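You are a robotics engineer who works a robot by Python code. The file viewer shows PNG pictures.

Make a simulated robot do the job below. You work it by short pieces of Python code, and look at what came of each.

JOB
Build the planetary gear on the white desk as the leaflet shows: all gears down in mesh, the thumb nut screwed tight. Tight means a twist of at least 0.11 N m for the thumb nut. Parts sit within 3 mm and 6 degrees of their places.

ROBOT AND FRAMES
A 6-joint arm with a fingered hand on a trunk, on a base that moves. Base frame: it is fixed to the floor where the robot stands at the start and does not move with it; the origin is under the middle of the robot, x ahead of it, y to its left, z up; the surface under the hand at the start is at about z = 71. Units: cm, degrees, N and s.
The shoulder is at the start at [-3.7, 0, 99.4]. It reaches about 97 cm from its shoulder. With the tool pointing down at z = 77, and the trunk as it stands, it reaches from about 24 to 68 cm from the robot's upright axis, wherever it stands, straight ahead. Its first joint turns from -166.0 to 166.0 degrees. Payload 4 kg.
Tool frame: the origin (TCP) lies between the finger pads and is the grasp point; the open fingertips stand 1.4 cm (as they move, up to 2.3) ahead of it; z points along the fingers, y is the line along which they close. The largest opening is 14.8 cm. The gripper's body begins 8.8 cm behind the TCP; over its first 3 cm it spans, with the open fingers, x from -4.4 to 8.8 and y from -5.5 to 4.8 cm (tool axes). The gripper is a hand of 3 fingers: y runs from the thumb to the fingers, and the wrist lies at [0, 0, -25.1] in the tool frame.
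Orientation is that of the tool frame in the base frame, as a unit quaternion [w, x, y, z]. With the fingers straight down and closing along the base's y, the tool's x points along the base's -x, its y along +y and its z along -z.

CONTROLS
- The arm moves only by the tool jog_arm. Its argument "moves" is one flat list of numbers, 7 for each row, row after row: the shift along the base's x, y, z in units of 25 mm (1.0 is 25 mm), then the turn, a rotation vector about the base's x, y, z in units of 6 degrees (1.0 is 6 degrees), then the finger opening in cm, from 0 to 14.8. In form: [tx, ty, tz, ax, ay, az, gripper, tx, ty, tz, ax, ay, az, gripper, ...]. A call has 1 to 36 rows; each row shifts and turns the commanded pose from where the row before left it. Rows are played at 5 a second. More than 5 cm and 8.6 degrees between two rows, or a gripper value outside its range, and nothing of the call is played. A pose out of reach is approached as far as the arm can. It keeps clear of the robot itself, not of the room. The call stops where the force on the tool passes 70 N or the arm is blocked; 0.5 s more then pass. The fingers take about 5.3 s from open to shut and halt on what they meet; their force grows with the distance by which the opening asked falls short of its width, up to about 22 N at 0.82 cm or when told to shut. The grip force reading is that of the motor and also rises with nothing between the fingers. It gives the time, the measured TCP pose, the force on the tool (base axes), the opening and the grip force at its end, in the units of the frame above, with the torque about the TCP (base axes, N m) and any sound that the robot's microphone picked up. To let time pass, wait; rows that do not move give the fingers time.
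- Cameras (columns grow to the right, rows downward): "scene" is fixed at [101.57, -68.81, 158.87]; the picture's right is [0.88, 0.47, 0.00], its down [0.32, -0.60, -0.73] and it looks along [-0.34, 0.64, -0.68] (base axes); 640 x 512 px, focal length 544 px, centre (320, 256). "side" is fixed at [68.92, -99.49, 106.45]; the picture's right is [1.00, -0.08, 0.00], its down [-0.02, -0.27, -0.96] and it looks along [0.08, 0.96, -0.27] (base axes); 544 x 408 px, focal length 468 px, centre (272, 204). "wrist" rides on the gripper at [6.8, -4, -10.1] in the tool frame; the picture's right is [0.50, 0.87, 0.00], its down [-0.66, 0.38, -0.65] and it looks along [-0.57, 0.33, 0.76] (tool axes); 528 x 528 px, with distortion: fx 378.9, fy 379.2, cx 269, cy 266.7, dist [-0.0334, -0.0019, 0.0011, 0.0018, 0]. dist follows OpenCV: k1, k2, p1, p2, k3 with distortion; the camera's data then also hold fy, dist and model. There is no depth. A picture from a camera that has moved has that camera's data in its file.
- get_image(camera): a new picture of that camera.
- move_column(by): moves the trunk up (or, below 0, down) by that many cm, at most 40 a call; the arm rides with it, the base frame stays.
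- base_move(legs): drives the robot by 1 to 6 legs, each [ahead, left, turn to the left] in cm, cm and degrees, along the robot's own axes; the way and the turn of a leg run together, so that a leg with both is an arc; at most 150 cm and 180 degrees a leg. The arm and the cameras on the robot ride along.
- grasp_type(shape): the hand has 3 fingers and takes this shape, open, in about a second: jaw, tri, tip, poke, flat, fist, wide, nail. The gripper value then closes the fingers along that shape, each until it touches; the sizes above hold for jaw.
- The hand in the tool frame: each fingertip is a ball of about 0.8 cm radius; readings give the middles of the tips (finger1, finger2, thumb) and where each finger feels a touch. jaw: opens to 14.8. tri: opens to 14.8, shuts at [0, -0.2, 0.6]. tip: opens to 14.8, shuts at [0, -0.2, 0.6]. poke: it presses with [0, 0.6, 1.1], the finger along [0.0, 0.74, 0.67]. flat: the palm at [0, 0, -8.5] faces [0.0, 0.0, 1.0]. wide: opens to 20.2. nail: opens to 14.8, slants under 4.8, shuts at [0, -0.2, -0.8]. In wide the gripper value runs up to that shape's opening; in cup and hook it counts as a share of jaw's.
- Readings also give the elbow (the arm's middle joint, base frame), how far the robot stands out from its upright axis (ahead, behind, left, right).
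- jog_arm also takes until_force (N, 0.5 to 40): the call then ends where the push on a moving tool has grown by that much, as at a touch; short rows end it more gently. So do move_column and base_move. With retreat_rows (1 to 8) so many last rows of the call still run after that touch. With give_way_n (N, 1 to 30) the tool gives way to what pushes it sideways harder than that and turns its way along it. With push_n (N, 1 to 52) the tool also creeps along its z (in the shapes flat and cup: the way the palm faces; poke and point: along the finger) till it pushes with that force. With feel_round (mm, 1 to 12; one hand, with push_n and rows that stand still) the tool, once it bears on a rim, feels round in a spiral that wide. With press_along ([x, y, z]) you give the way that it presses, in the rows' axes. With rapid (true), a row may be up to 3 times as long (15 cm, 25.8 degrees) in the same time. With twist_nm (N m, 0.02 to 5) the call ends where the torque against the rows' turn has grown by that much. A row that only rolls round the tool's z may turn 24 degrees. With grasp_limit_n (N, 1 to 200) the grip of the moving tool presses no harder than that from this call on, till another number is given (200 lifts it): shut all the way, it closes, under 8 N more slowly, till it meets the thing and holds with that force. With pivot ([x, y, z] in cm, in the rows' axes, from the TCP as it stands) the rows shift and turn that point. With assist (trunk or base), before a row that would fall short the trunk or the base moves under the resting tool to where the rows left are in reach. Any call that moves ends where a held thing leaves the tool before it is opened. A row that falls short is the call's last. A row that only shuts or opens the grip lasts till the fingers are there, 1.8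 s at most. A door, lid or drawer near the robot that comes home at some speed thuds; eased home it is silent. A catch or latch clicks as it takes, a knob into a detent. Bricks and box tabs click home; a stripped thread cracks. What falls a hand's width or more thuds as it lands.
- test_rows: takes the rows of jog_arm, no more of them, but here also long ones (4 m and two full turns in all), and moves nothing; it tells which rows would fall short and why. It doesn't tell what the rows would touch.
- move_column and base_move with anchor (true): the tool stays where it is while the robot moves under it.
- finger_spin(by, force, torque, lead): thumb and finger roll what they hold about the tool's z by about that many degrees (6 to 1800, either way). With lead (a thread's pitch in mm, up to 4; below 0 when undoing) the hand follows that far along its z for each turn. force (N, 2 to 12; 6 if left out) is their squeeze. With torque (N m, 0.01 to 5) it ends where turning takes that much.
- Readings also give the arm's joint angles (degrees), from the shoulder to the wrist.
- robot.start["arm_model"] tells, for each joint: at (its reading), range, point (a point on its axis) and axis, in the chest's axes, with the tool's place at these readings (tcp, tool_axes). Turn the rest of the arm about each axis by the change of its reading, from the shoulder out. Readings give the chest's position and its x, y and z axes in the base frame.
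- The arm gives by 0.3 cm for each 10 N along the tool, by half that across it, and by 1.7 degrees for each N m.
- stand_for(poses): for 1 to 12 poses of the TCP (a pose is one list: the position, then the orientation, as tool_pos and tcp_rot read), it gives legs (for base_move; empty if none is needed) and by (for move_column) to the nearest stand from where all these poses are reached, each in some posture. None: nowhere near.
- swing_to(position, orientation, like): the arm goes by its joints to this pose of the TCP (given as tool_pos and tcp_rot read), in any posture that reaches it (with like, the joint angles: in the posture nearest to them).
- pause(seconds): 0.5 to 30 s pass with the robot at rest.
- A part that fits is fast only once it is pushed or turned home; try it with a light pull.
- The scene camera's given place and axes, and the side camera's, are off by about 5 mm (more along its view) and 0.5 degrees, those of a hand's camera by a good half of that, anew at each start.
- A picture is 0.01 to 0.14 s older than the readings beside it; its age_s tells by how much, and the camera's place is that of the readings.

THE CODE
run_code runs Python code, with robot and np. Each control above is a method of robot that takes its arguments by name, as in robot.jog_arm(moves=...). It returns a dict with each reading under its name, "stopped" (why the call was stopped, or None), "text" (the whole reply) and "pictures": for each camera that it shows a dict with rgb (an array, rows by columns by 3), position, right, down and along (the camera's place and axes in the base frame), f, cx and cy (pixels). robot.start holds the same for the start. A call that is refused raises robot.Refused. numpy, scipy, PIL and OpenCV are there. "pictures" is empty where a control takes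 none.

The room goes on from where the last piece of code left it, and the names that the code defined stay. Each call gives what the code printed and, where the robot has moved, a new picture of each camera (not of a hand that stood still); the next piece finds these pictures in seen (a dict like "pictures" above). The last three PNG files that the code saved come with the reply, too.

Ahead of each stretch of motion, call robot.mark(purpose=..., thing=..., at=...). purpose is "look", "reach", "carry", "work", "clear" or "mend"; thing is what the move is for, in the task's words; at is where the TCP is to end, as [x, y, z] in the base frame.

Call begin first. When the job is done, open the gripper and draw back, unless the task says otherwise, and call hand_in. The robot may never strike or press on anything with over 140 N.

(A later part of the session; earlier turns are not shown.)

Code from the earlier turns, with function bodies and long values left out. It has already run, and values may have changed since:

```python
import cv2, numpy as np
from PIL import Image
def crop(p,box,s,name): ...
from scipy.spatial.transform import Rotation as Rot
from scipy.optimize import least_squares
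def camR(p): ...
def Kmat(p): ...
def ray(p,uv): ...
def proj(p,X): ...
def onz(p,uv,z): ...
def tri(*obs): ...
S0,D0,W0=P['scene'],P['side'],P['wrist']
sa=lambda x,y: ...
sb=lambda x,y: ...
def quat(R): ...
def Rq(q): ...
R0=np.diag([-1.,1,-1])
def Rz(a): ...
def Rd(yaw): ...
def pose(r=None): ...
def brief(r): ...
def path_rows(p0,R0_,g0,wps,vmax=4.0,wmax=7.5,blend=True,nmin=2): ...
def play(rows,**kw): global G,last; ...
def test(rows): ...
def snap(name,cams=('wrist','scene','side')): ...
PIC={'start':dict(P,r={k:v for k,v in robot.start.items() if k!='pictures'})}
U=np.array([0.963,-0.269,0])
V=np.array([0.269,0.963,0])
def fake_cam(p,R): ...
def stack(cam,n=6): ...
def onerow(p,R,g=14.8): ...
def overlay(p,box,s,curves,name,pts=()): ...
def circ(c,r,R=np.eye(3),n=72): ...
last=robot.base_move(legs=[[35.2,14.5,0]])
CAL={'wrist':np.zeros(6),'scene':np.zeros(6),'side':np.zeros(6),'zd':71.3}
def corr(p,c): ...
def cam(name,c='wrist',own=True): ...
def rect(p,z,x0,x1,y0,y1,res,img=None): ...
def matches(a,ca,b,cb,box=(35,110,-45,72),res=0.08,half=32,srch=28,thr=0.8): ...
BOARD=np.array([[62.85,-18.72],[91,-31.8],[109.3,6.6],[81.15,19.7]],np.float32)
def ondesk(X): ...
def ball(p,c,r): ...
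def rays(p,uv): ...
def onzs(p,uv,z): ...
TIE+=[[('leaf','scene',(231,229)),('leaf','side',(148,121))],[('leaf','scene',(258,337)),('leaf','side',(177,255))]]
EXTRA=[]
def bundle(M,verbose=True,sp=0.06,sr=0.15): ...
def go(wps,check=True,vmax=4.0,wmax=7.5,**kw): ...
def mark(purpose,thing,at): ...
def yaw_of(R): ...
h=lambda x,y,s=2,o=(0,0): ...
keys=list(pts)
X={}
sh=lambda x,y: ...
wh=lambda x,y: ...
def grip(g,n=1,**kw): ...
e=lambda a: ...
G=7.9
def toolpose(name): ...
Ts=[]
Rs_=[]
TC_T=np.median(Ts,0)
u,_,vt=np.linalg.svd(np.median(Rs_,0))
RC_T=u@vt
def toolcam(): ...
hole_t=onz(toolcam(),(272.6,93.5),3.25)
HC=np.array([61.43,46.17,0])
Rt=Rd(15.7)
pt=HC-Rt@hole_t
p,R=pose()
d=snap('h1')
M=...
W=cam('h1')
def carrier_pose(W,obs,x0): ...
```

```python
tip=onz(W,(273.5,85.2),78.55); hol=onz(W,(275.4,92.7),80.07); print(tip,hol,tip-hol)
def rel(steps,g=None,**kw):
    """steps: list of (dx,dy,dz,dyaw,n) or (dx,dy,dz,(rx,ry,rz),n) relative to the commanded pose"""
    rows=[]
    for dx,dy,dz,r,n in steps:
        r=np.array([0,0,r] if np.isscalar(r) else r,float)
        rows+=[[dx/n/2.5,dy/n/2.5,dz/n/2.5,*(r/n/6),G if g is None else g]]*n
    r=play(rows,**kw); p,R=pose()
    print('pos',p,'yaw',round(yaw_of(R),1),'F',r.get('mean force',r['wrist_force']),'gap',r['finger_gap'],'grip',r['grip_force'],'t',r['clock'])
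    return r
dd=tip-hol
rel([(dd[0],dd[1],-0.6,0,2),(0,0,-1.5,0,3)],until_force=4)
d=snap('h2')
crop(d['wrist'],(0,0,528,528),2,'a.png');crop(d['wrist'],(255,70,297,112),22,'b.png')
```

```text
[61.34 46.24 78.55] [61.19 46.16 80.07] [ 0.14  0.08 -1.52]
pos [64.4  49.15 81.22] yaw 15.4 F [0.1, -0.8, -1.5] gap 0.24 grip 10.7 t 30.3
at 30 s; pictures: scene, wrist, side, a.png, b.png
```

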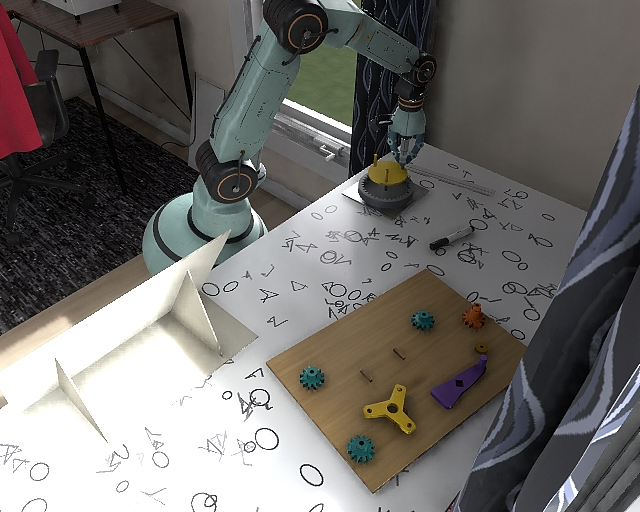

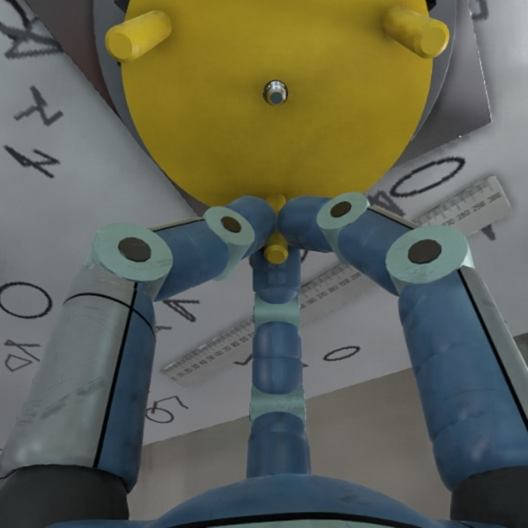

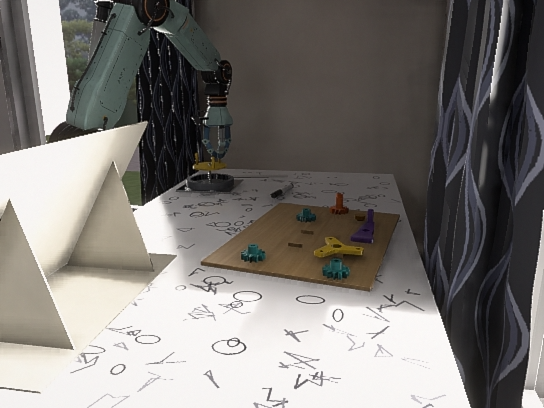

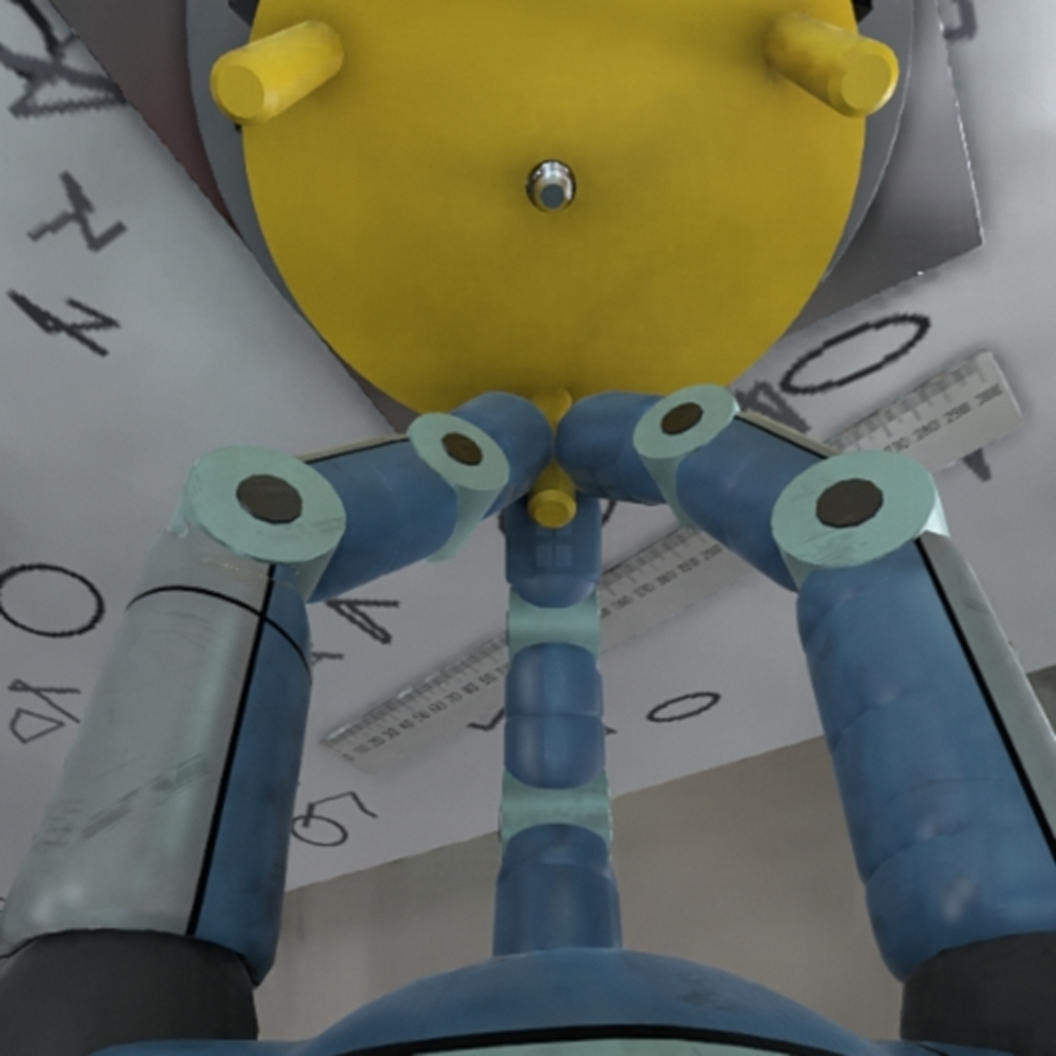

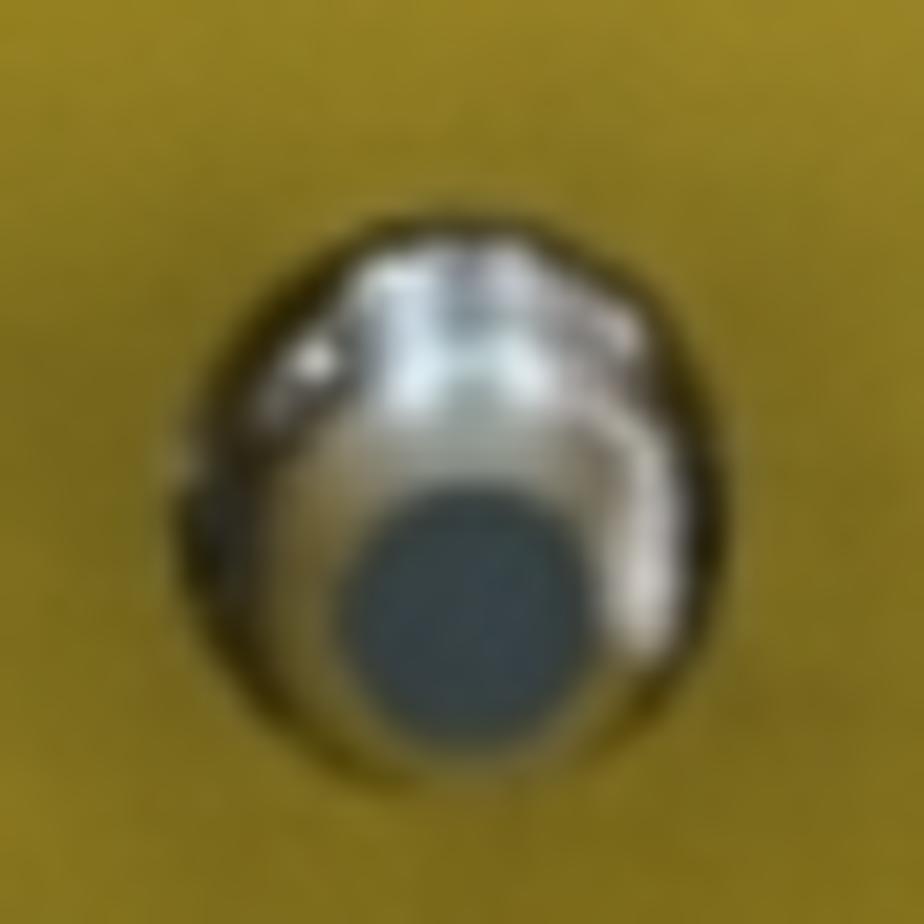

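```python
rel([(0,0,-4.8,0,10),(0,0,-0.9,0,4)],until_force=3)
d=snap('h3')
crop(d['wrist'],(0,0,528,528),2,'a.png');crop(d['side'],(170,120,260,200),9,'b.png')
```

```text
STOPPED stopped in row 14: the force on the tool changed by as much as was asked; the commanded pose now lies on the row's line, as far along as the tool got
pos [64.56 49.15 75.76] yaw 15.4 F [0.8, -0.4, 0.6] gap 0.37 grip 12.5 t 33.9
at 34 s; pictures: scene, wrist, side, a.png, b.png
```

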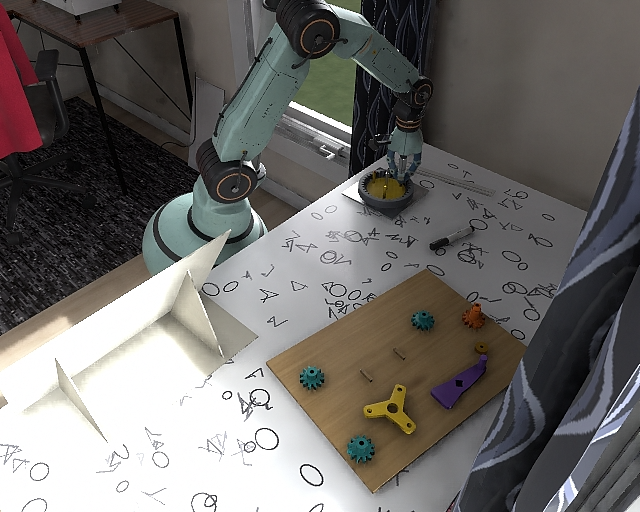

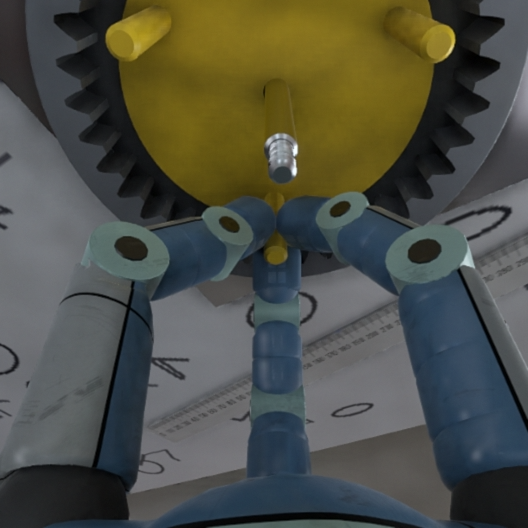

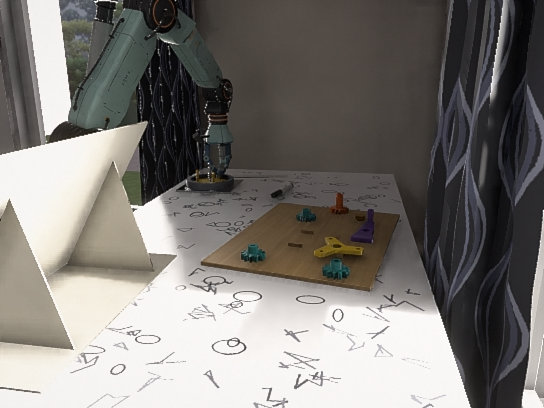

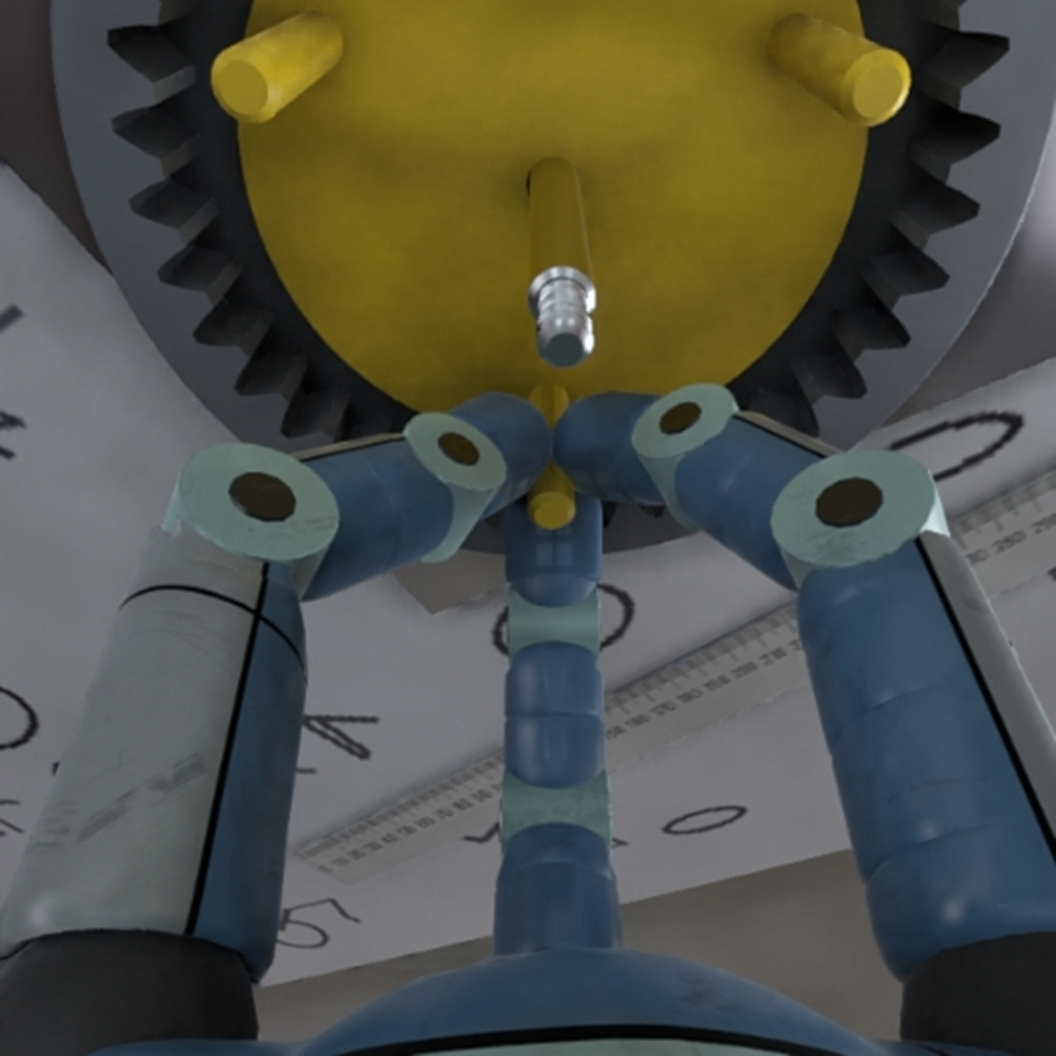

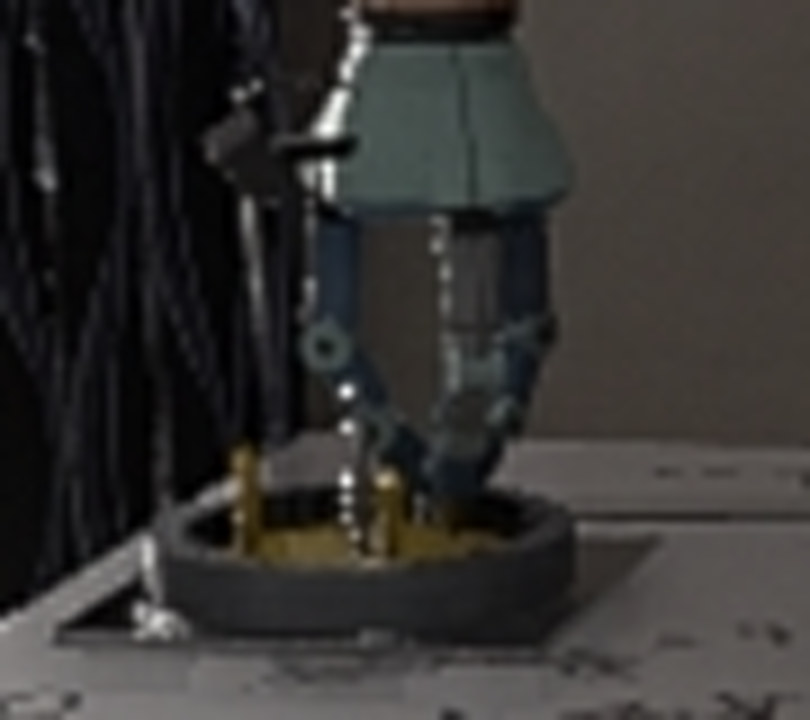

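```python
def segd(X,a,b):
    a=np.array(a,float);b=np.array(b,float);t=np.clip((X[:2]-a)@(b-a)/((b-a)@(b-a)),0,1);return np.linalg.norm(X[:2]-a-t*(b-a))
def ondesk(X):
    if X@U<38 or X@U>100 or X@V>80: return False
    if cv2.pointPolygonTest(BOARD,(float(X[0]),float(X[1])),True)>-3.0: return False
    if np.abs(Rz(14.3)@(X-HC))[:2].max()<11.2: return False
    if segd(X,(57,61),(88,59))<4.3 or segd(X,(80.5,30.5),(86,41))<4: return False
    if X@V<7 and X@U<62: return False
    return True
BOARD=np.array([[62.4,-16.9],[91,-30.7],[109.9,8.6],[81.3,22.4]],np.float32)
M=[m for m in M if ondesk(onz(cam(m[0],m[1]),m[2],CAL['zd']))]
def addview(n,refs=(('leaf','scene'),('v3','wrist'),('v1','wrist'))):
    global M
    for b,cb in refs: M+=matches(n,'wrist',b,cb,srch=10)
addview('h2');addview('h3')
TIE.append([('h1','wrist',(273.5,85.2)),('h2','wrist',h(466,622,22,(255,70))),('h3','wrist',h(566,349)),('start','wrist',wh(613,626))])
bundle(M,False)
print(tri(*[(cam(a,c),u) for a,c,u in TIE[-1]]))
W=cam('h3')
gp=np.array([onz(W,h(*u),73.83) for u in[(109,37),(113,125),(130,207),(158,279),(195,338),(237,388),(1008,42),(1000,131),(978,213),(947,284),(909,343),(864,390)]])
tipp=onz(W,h(566,349),78.55); print(tipp,onz(W,h(553,183),72.45))
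v=gp-tipp; print(np.hypot(v[:,0],v[:,1]),np.degrees(np.arctan2(v[:,1],v[:,0])))
print(carrier_pose(W,np.array([h(551.5,184),h(551,512),h(239,88),h(877,92)]),[61.4,46.2,72,0,0,45]))
def gear(c,ph,z,rt=2.42,rr=1.68,wt=.09,wp=.23,wr=.24):
    P=[]
    for k in range(12):
        R=Rz(ph+30*k)
        for q in[(rr,-wr),(2.05,-wp),(rt,-wt),(rt,wt),(2.05,wp),(rr,wr)]: P.append(R@[q[0],q[1],0]+[c[0],c[1],z])
    return np.array(P+P[:1])
ims=[]
for n,c in(('c1','wrist'),('c2','wrist'),('c4','wrist'),('v3','wrist'),('v1','wrist'),('leaf','scene')):
    im=rect(cam(n,c),73.0,85.9-4,85.9+4,6.7-4,6.7+4,0.016).astype(float)
    im=np.clip(im*1.8,0,255).astype(np.uint8); cv2.circle(im,(250,250),int(2.45/.016),(255,0,0),1); ims.append(im[:500,:500])
Image.fromarray(np.vstack([np.hstack(ims[:3]),np.hstack(ims[3:])])).save('a.png')
```

```text
{'wrist': array([ 0.05, -0.21,  0.08, -0.09, -0.06, -0.19]), 'scene': array([-0.49, -0.31, -0.36, -0.3 , -0.1 ,  0.18]), 'side': array([ 0.18, -0.04, -0.24,  0.09,  0.45, -0.08]), 'zd': np.float64(70.83277511417803)}
sd [0.07 0.08 0.07 0.18 0.19 0.2  0.06 0.09 0.05 0.24 0.21 0.28 0.06 0.09 0.1  0.23 0.23 0.3  0.21]
(array([61.38, 46.18, 78.45]), [array([-0.2,  0.1]), array([0.1, 0. ]), array([-0.2, -0.1]), array([ 0.1, -0. ])])
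[61.35 46.15 78.55] [61.38 46.11 72.45]
[6.67 6.67 6.69 6.69 6.63 6.58 6.61 6.6  6.59 6.59 6.57 6.47] [-65.27 -55.28 -45.11 -35.1  -25.54 -15.94 156.33 146.08 135.73 125.61 115.9  106.43]
(array([61.36, 46.06, 72.59, -0.57,  0.66, 45.48]), array([-0.02, -0.7 , -0.58,  0.77,  0.5 ,  0.24, -0.07, -0.29]))
at 34 s; pictures: a.png
```

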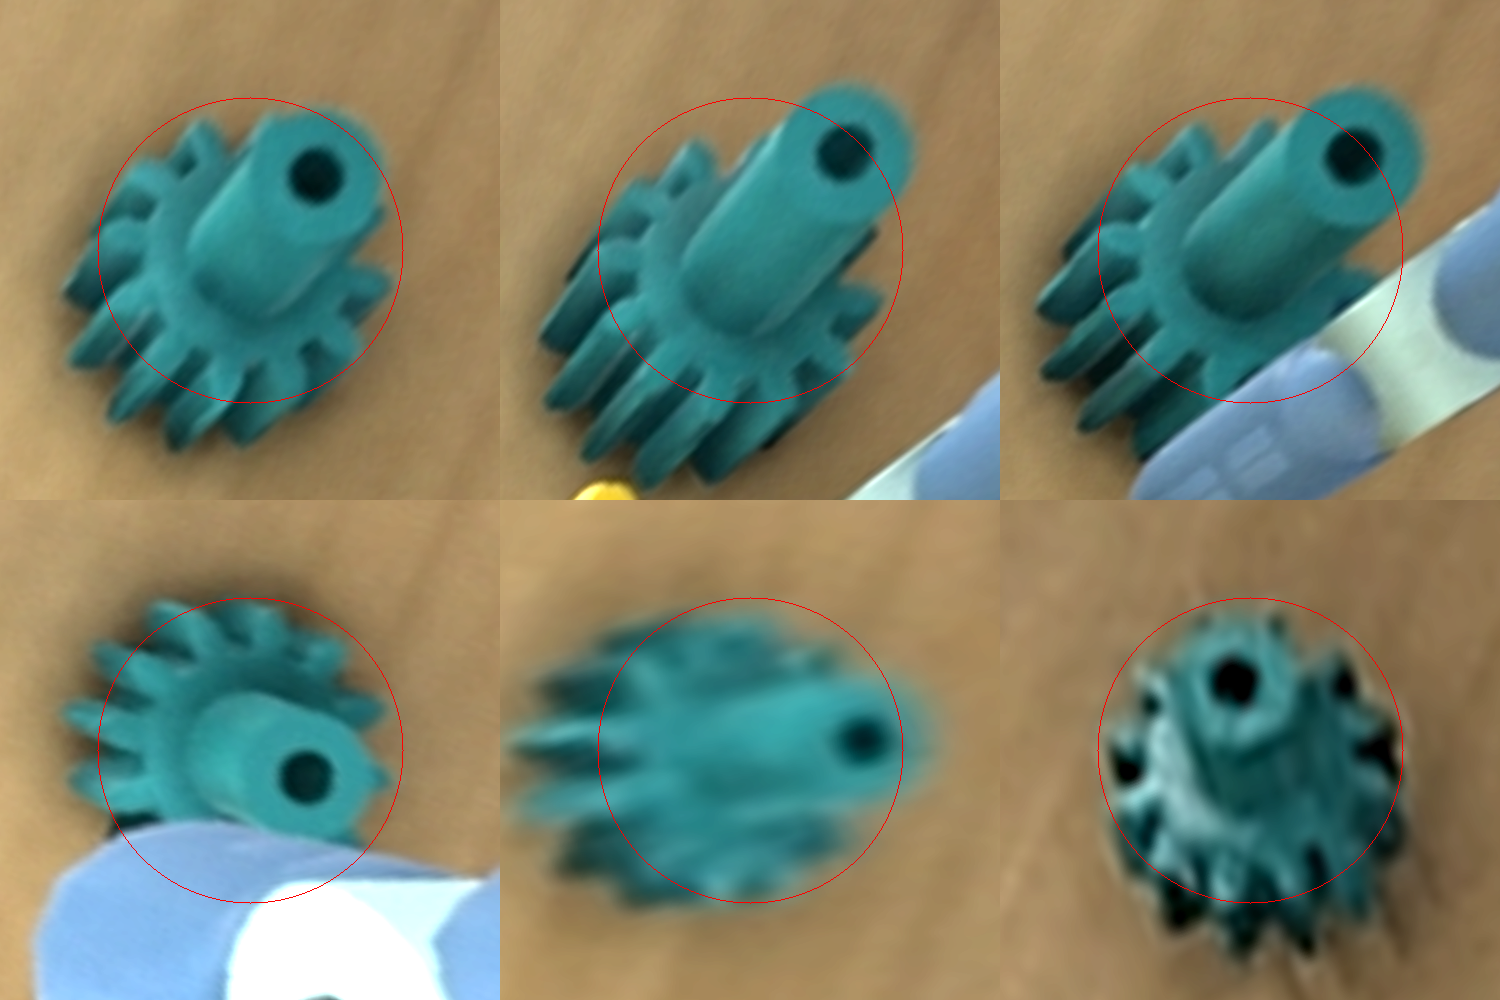

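```python
HC=np.array([61.38,46.15,0])
p,R=pose()
mark('clear','carrier',p+[0,0,6])
grip(2.4); snap('h4'); print(last['finger_gap'])
mark('reach','planet gear',(85.88,6.68,74.4))
go([(p+[0,0,6.5],R,4.2),([85.88,6.68,81],Rd(19),4.2),([85.88,6.68,77.5],Rd(19),4.2)])
d=snap('p2a')
crop(PIC['h4']['wrist'],(0,0,528,528),2,'a.png');crop(d['wrist'],(0,0,528,528),2,'b.png')
```

```text
2.43
16 rows; pos [85.89  6.63 77.45] err [ 0.01 -0.05 -0.05] rot err [-0.02  0.11  0.23] F [0.1, -0.2, -0.6] gap 4.12 grip 0.0
at 39 s; pictures: scene, wrist, side, a.png, b.png
```

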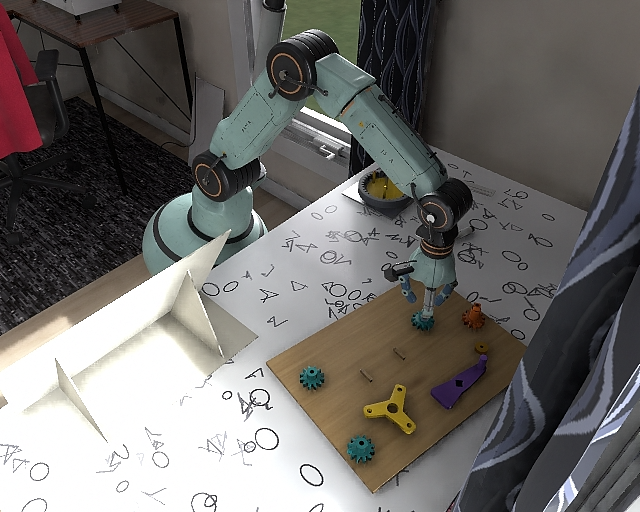

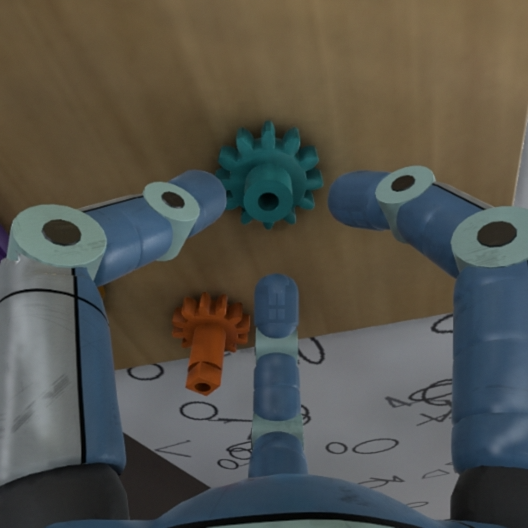

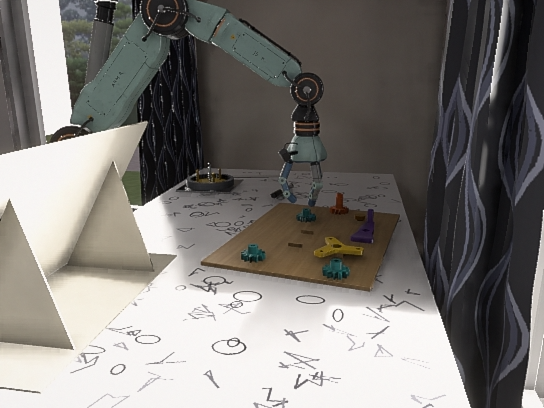

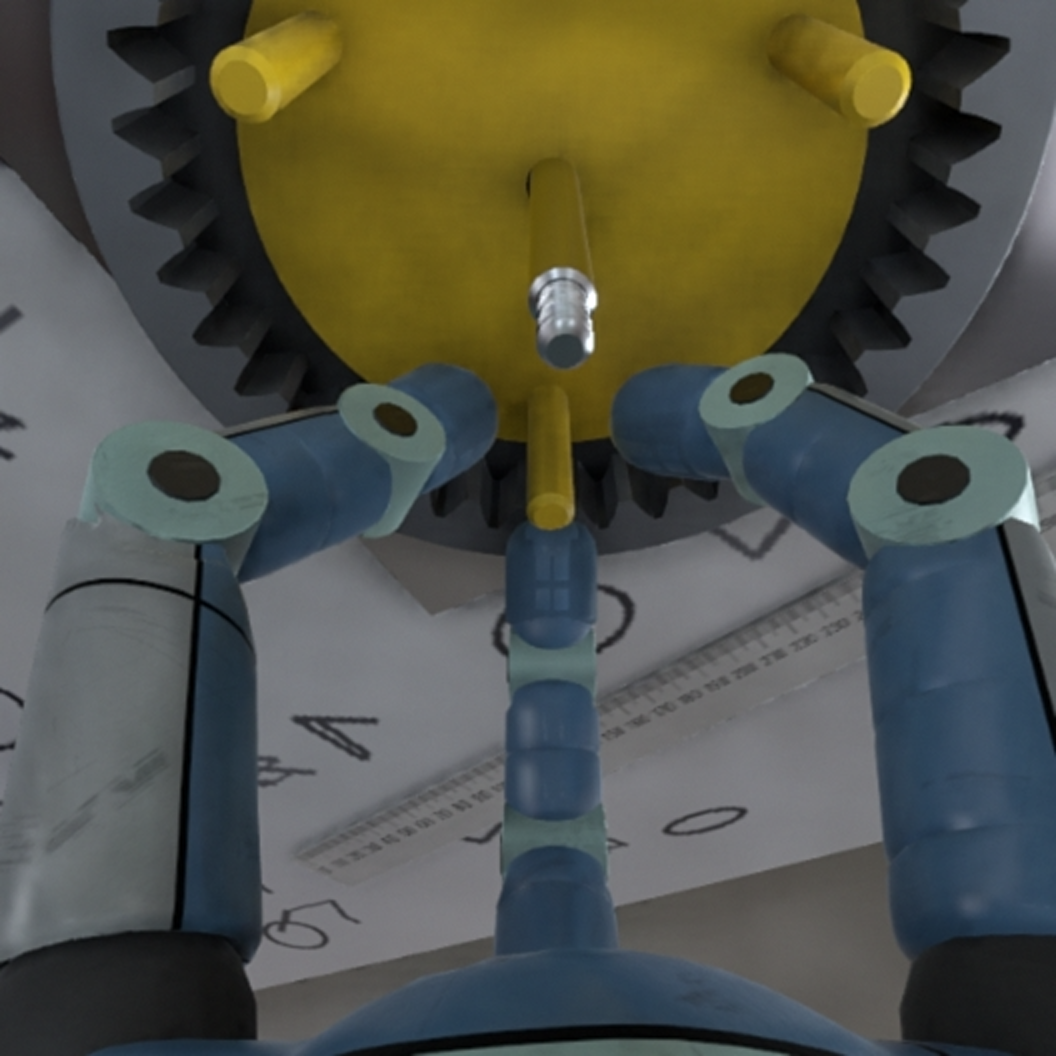

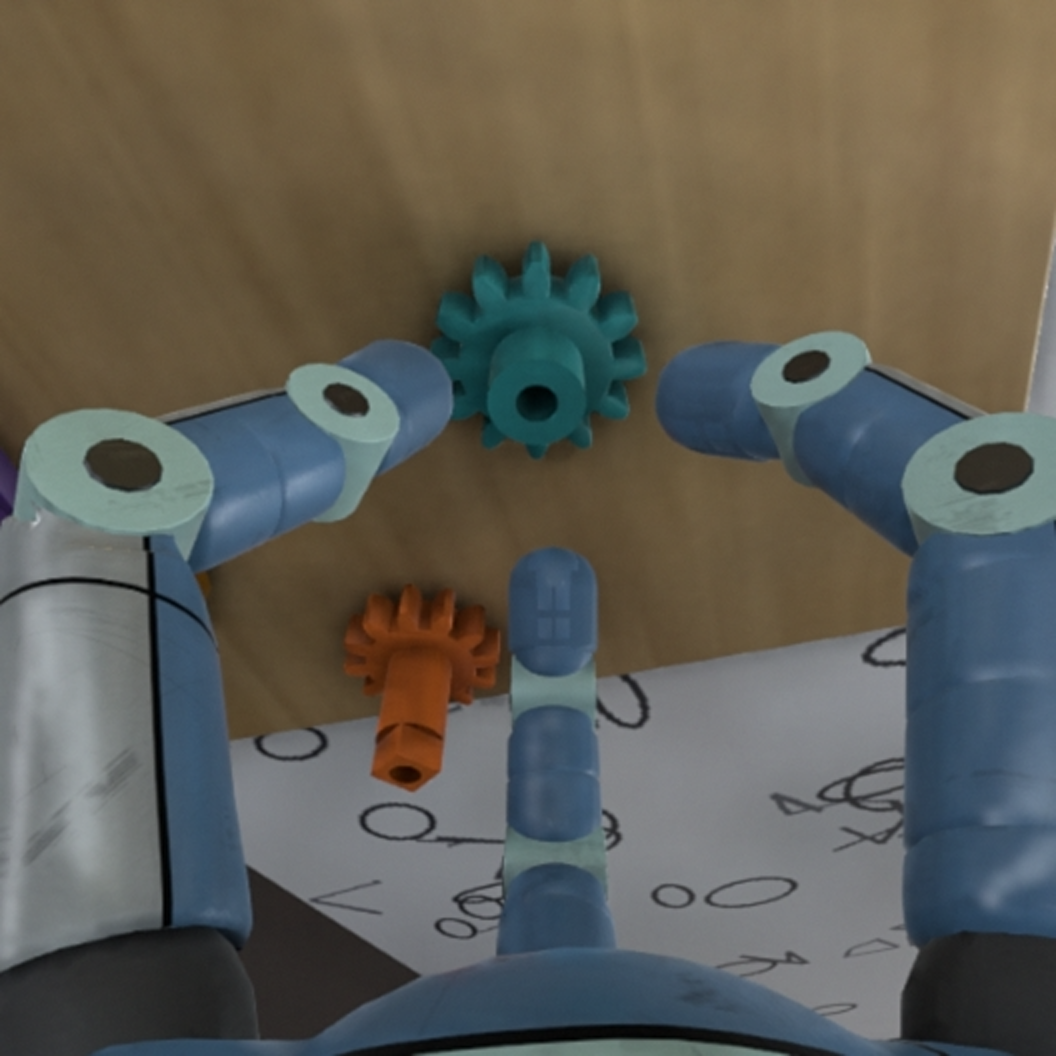

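```python
def ex1():
    T=toolcam()
    a=(proj(T,[-0.03,0.02,-0.46])[0]-[275.3,256])/1.5
    b=(proj(T,[-7.1,4.1,0.6])[0][0]-274.3)/1.0
    c=(proj(T,[-2.4,1.386,0.6])[0][0]-276.3)/1.5
    return np.r_[a,b,c]
EXTRA[:]=[ex1]
addview('p2a')
TIE[keys.index('pl2')].append(('p2a','wrist',h(536.5,402)))
TIE[keys.index('sun')].append(('p2a','wrist',h(405,773.5)))
TIE[keys.index('pl2')].append(('v3','wrist',h(141,306)))
TIE[keys.index('sun')].append(('v3','wrist',h(193,524)))
bundle(M,False); print(ex1())
for k in keys[:8]:
    X[k],er=tri(*[(cam(a,c),u) for a,c,u in TIE[keys.index(k)]]); print(k,X[k],np.abs(er).max())
print(tri(*[(cam(a,c),u) for a,c,u in TIE[-1]]))
print(toolpose('p2a')[0],pose()[0])
SH=dict(rt=2.33,rr=1.66,wt=0.08,wp=0.22,wr=0.22,t=1.1,rh=1.08,H=2.6)
def gear_solids(sh):
    """convex solids in the gear's frame (origin: bottom centre)"""
    out=[]
    tooth=np.array([(sh['rr']-.1,-sh['wr']),(2.0,-sh['wp']),(sh['rt'],-sh['wt']),(sh['rt'],sh['wt']),(2.0,sh['wp']),(sh['rr']-.1,sh['wr'])])
    for k in range(12):
        out.append(np.vstack([np.c_[tooth,np.full(6,z)] for z in(0,sh['t'])])@Rz(30*k).T)
    out.append(np.vstack([circ([0,0,z],sh['rr'],n=36) for z in(0,sh['t'])]))
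    out.append(np.vstack([circ([0,0,z],sh['rh'],n=36) for z in(0,sh['H'])]))
    if 'sq' in sh:
        out.append(np.array([[a*sh['sq'],b*sh['sq'],z] for a in(-1,1) for b in(-1,1) for z in(sh['H'],sh['H2'])])@Rz(sh['sqa']).T)
    return out
def poseR(x): return Rot.from_rotvec(np.radians([x[3],x[4],0])).as_matrix()@Rz(x[5])
def render(p,solids,x,box,ss=6,blur=0.9):
    x0,y0,x1,y1=box; im=np.zeros(((y1-y0)*ss,(x1-x0)*ss),np.uint8); R=poseR(x)
    allp=(proj(p,np.vstack(solids)@R.T+x[:3])-[x0,y0]+.5)*ss-.5; i=0
    for s in solids:
        q=allp[i:i+len(s)];i+=len(s)
        hull=cv2.convexHull(np.round(q*16).astype(np.int32)); cv2.fillConvexPoly(im,hull,255,cv2.LINE_8,4)
    return cv2.GaussianBlur(cv2.resize(im.astype(np.float32)/255,(x1-x0,y1-y0),interpolation=cv2.INTER_AREA),(0,0),blur)
def colmask(rgb,kind):
    f=cv2.GaussianBlur(rgb.astype(np.float32),(0,0),0.5); r,g,b=f[...,0],f[...,1],f[...,2]; s=r+g+b+6
    if kind=='teal': m=np.clip(((g-r)/s-0.04)/0.17,0,1)*((b-g)/s<0.07)
    if kind=='orange': m=np.clip(((r-g)/s-0.12)/0.22,0,1)
    if kind=='yellow': m=np.clip(((g-b)/s-0.16)/0.12,0,1)*((r-g)/s<0.16)*(r>g)
    if kind=='purple': m=np.clip(((b-g)/s+0.02)/0.16,0,1)*(r>g)
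    fing=((b-g)/s>0.05)&((b-r)/s>0.10)&(g>r)
    fing=cv2.morphologyEx(fing.astype(np.uint8),cv2.MORPH_OPEN,np.ones((3,3)))
    kn=cv2.morphologyEx((((g-r)/s>0.02)&((g-r)/s<0.12)&(b>r)&(s>130)).astype(np.uint8),cv2.MORPH_OPEN,np.ones((5,5)))
    return m.astype(np.float32),cv2.dilate(fing|kn,np.ones((7,7)))>0
def fit(views,kind,solf,sh,x0,free=(0,1,2,5),shfree=(),holes=(),show=None,prior=None,ss=6):
    x0=np.array(x0,float); data=[]
    for p in views:
        q=proj(p,np.vstack(solf(sh))@poseR(x0).T+x0[:3]); H_,W_=p['rgb'].shape[:2]
        box=(int(max(0,q[:,0].min()-10)),int(max(0,q[:,1].min()-10)),int(min(W_,q[:,0].max()+10)),int(min(H_,q[:,1].max()+10)))
        m,ig=colmask(p['rgb'],kind); m=cv2.GaussianBlur(m,(0,0),0.6)
        if 'ignore' in p: ig=ig|p['ignore']
        data.append((p,box,m[box[1]:box[3],box[0]:box[2]],~ig[box[1]:box[3],box[0]:box[2]]))
    free=list(free)
    def unpack(v):
        x=x0.copy(); x[free]=v[:len(free)]; s=dict(sh); s.update({k:float(a) for k,a in zip(shfree,v[len(free):])}); return x,s
    def res(v):
        x,s=unpack(v); so=solf(s)
        out=[(render(p,so,x,box,ss)-m)[ok] for p,box,m,ok in data]
        for i,uv,loc in holes:
            loc=[0,0,s[loc]] if isinstance(loc,str) else loc
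            out.append((proj(views[i],x[:3]+poseR(x)@loc)[0]-uv)*4)
        if prior is not None: out.append((x-x0)*prior)
        return np.concatenate(out)
    v=np.r_[x0[free],[sh[k] for k in shfree]]; st=np.r_[np.array([.02,.02,.03,.7,.7,.7])[free],[(.02 if k!='sqa' else 1.5) for k in shfree]]
    for it in range(14):
        r=res(v); J=np.array([(res(v+st*u)-res(v-st*u))/2 for u in np.eye(len(v))]).T
        dv=np.linalg.solve(J.T@J+1e-2*np.eye(len(v)),-J.T@r); dv=np.clip(dv,-6,6); v=v+dv*st
        if np.abs(dv).max()<0.08: break
    x,s=unpack(v); cost=float((res(v)**2).sum())
    if show:
        ims=[]
        for p,box,m,ok in data:
            sc=500/max(box[2]-box[0],box[3]-box[1]); im=cv2.resize(np.clip(p['rgb'][box[1]:box[3],box[0]:box[2]]*(1.0+0.6*ok[...,None]),0,255).astype(np.uint8),None,fx=sc,fy=sc,interpolation=cv2.INTER_CUBIC)
            rr=cv2.resize(render(p,solf(s),x,box,blur=0.4),im.shape[1::-1],interpolation=cv2.INTER_CUBIC)
            cs,_=cv2.findContours((rr>.5).astype(np.uint8),cv2.RETR_LIST,cv2.CHAIN_APPROX_NONE); cv2.drawContours(im,cs,-1,(255,0,0),1)
            o=np.zeros((502,502,3),np.uint8); o[:im.shape[0],:im.shape[1]]=im; ims.append(o)
        while len(ims)>3 and len(ims)%3: ims.append(ims[0]*0)
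        Image.fromarray(np.hstack(ims) if len(ims)<=3 else np.vstack([np.hstack(ims[i:i+3]) for i in range(0,len(ims),3)])).save(show)
    return x,s,cost
import time;t0=time.time()
vs=[cam('p2a'),cam('c1'),cam('v3'),cam('leaf','scene'),cam('leaf','side')]
x,SH,c=fit(vs,'teal',gear_solids,SH,[*X['pl2'][:2],71.8,0,0,19],shfree=list(SH),holes=[(0,h(536.5,402),'H'),(1,h(701,644.5),'H'),(2,h(141,306),'H')],show='a.png')
print(x,SH,c,time.time()-t0)
```

```text
{'wrist': array([ 0.07, -0.2 ,  0.06, -0.26, -0.02, -0.2 ]), 'scene': array([-0.48, -0.34, -0.37, -0.32, -0.02, -0.03]), 'side': array([ 0.17, -0.06, -0.26,  0.18,  0.48, -0.24]), 'zd': np.float64(70.85029343007423)}
sd [0.07 0.07 0.07 0.04 0.05 0.19 0.06 0.09 0.04 0.21 0.16 0.21 0.05 0.08 0.1  0.19 0.17 0.24 0.15]
[ 0.98  0.03 -0.63 -0.77]
pl1 [ 72.23 -16.54  74.4 ] 0.1
pl2 [86.01  6.49 74.4 ] 0.2
pl3 [ 86.31 -25.38  74.43] 0.2
sun [95.16 11.76 76.66] 0.7
nut [98.71  4.85 73.05] 0.4
crankhole [97.32 -5.12 72.69] 0.2
knob [99.83  0.33 75.69] 0.2
spider [ 88.44 -16.36  73.6 ] 0.3
(array([61.52, 46.09, 78.47]), [array([-0.2,  0.1]), array([0.1, 0. ]), array([-0.2, -0.1]), array([ 0.1, -0. ])])
[85.84  6.72 77.33] [85.89  6.63 77.45]
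[86.04  6.51 71.91  0.    0.   19.33] {'rt': 2.3162543209857973, 'rr': 1.6537457609949466, 'wt': 0.11392063742725557, 'wp': 0.2730856467260015, 'wr': 0.3289920619565823, 't': 1.0173563787696767, 'rh': 0.9898794170793908, 'H': 2.4404492448519153} 110.51877718225268 1.0076768398284912
at 39 s; pictures: a.png
```

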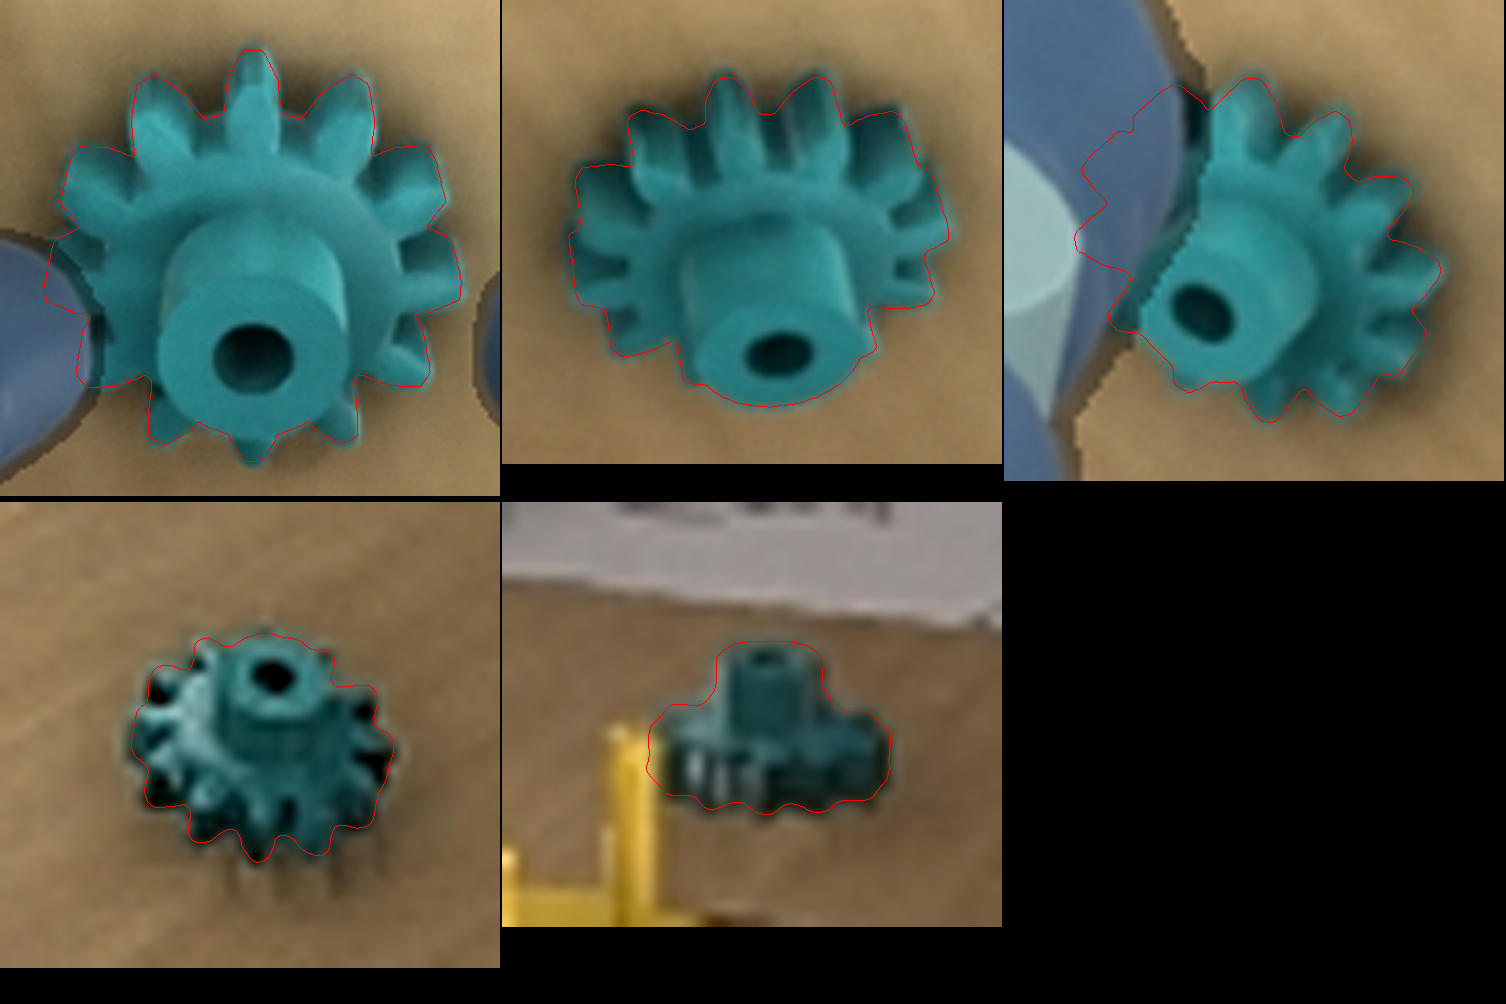

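```python
HC=np.array([61.52,46.07,0])
for k in('pl1','pl3'):
    best=min((fit([cam('leaf','scene'),cam('leaf','side')],'teal',gear_solids,SH,[*X[k][:2],71.9,0,0,a]) for a in(0,10,20)),key=lambda r:r[2]); print(k,best[0],best[2]); X[k+'x']=best[0]
mark('reach','planet gear',(86.04,6.5,74.45))
rel([(0.18,-0.19,-2.2,0,3),(0,0,-0.75,0,2)])
r=grip(0,2,grasp_limit_n=15); print(r['text'])
d=snap('p2b')
crop(d['wrist'],(0,0,528,528),2,'a.png')
```

```text
pl1 [ 72.27 -16.54  71.84   0.     0.    12.46] 72.3505859375
pl3 [ 86.34 -25.41  71.92   0.     0.     9.78] 38.29051971435547
pos [85.9   6.56 74.5 ] yaw 19.2 F [0.1, 0.1, 0.7] gap 4.12 grip 0.0 t 40.1
clock: 41.4
tool_pos: [85.89, 6.46, 74.52]
tcp_rot: [0.0, -0.166, 0.986, 0.0]
wrist_force: [-0.3, -0.9, 2.7]
mean force: [0.07, -0.31, 1.75]
wrist_torque: [0.02, -0.1, 0.0]
finger_gap: 2.9
grip_force: 15.2
shape: jaw
fingertips: [[1.9, 1.24, 0.56], [-2.15, 1.3, 0.68], [0.02, -2.34, 0.64]]
touch: [[1.94, 1.05, 1.51], [-2.15, 1.01, 1.44], [-0.12, -2.46, 1.44]]
joint angles: [9.7, 19.6, 0.0, 95.0, 2.9, 51.8, -120.4]
elbow: [56.95, 12.03, 118.13]
joints allow a turn about the tool's z of: [290.0, -50.0]
trunk travel left (down, up): [-4.3, 27.4]
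robot x, y, heading: [35.13, 14.87, -0.1]
stands out: [55.8, 31.3, 33.5, 26.0]
chest position: [30.5, 14.7, 89.46]
chest axes: [[0.9712, 0.0, -0.2383], [0.0, 1.0, 0.0], [0.2383, 0.0, 0.9712]]
at 41 s; pictures: scene, wrist, side, a.png
```

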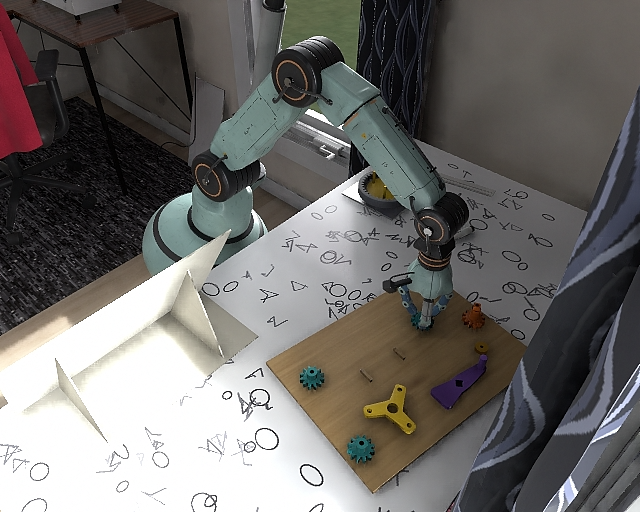

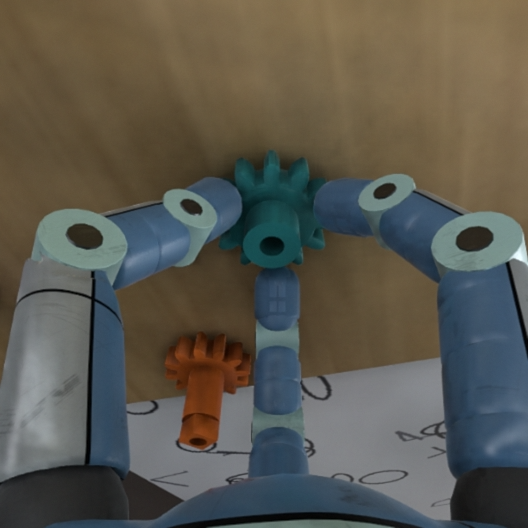

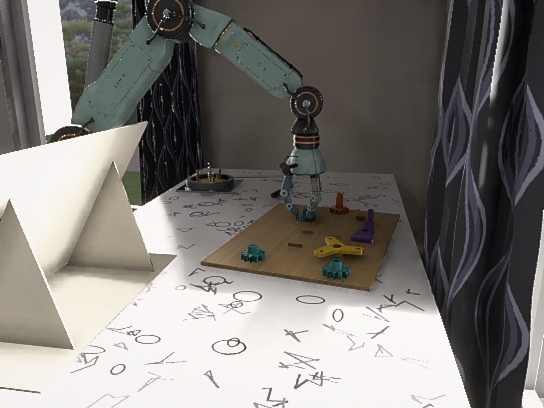

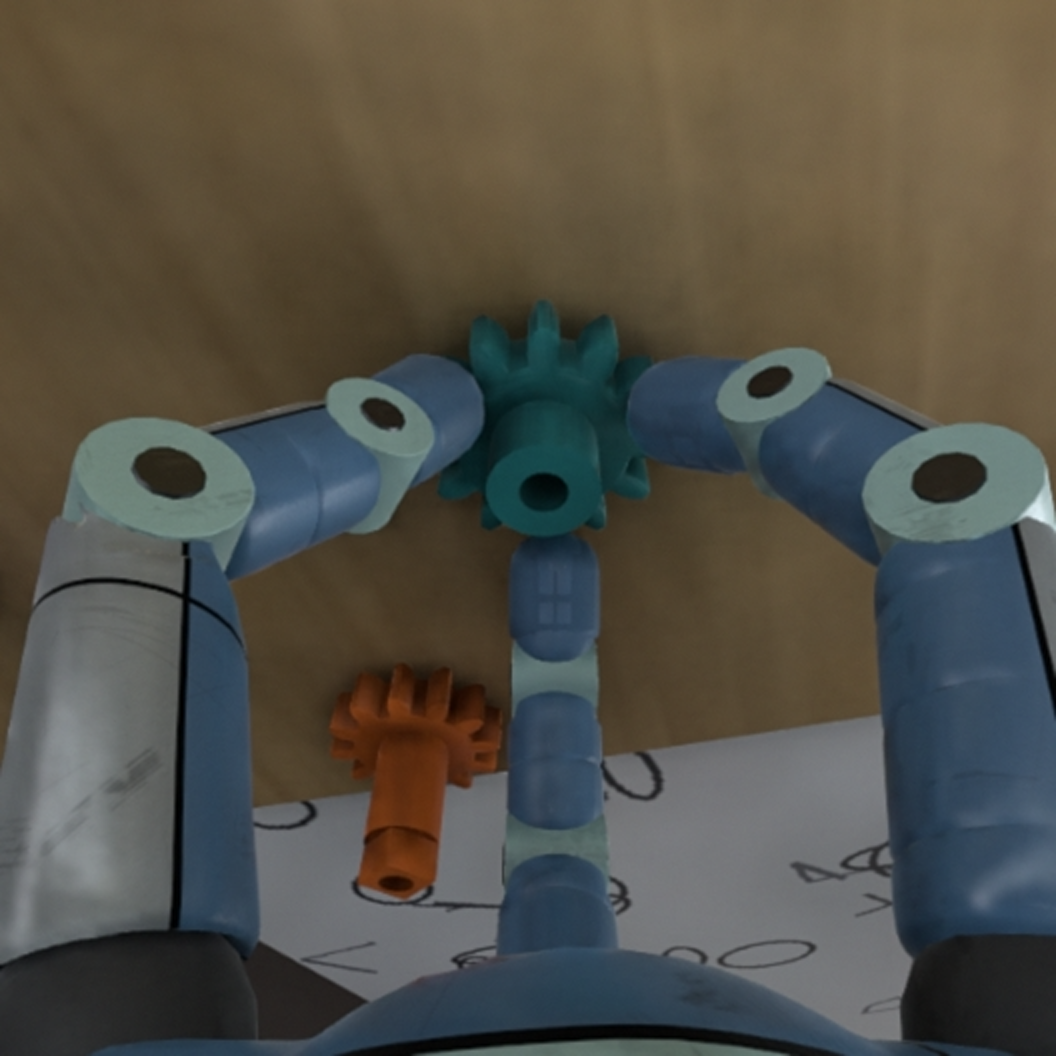

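```python
def inhand(name,kind,solf,sh,z0,ph0,holes=(),free=(0,1,2,3,4,5),show=None,xy=(0,0),prior=None):
    """pose in the hand frame: base-like axes at tool yaw 0, origin TCP"""
    T=toolcam(); Mx=camR(T)@R0
    p=dict(PIC[name]['wrist'],position=R0@T['position'],right=Mx[0],down=Mx[1],along=Mx[2])
    return fit([p],kind,solf,sh,[*xy,z0,0,0,ph0],free=free,holes=holes,show=show,prior=prior)
print(inhand('p2b','teal',gear_solids,SH,-2.6,0,[(0,h(543.5,491.5),'H')],free=(0,1,2,5))[0])
mark('mend','planet gear',(86.04,6.45,74.7))
rel([(0.08,-0.05,0.22,0,1)],g=3.0)
r=grip(0,2); print(r['text'])
d=snap('p2c')
crop(d['wrist'],(0,0,528,528),2,'a.png')
```

```text
[ 0.08 -0.15 -2.5   0.    0.    0.34]
pos [85.99  6.48 74.68] yaw 19.2 F [-0.5, -0.2, 0.2] gap 3.17 grip 0.0 t 42.1
clock: 42.8
tool_pos: [86.0, 6.48, 74.69]
tcp_rot: [-0.001, -0.167, 0.986, 0.0]
wrist_force: [-0.9, -0.7, -0.7]
mean force: [0.18, -0.12, -0.16]
wrist_torque: [0.01, -0.02, -0.01]
finger_gap: 3.12
grip_force: 15.3
shape: jaw
fingertips: [[2.04, 1.05, 0.55], [-2.06, 1.25, 0.58], [0.06, -2.45, 0.61]]
touch: [[1.98, 0.96, 1.46], [-2.1, 1.11, 1.48], [-0.11, -2.64, 1.53]]
joint angles: [9.7, 19.6, 0.0, 94.7, 2.9, 52.3, -120.4]
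elbow: [56.95, 12.03, 118.13]
joints allow a turn about the tool's z of: [290.0, -50.0]
trunk travel left (down, up): [-4.3, 27.4]
robot x, y, heading: [35.13, 14.87, -0.1]
stands out: [55.9, 31.3, 33.5, 26.0]
chest position: [30.51, 14.7, 89.46]
chest axes: [[0.9712, 0.0, -0.2384], [0.0, 1.0, 0.0], [0.2384, 0.0, 0.9712]]
at 43 s; pictures: scene, wrist, side, a.png
```

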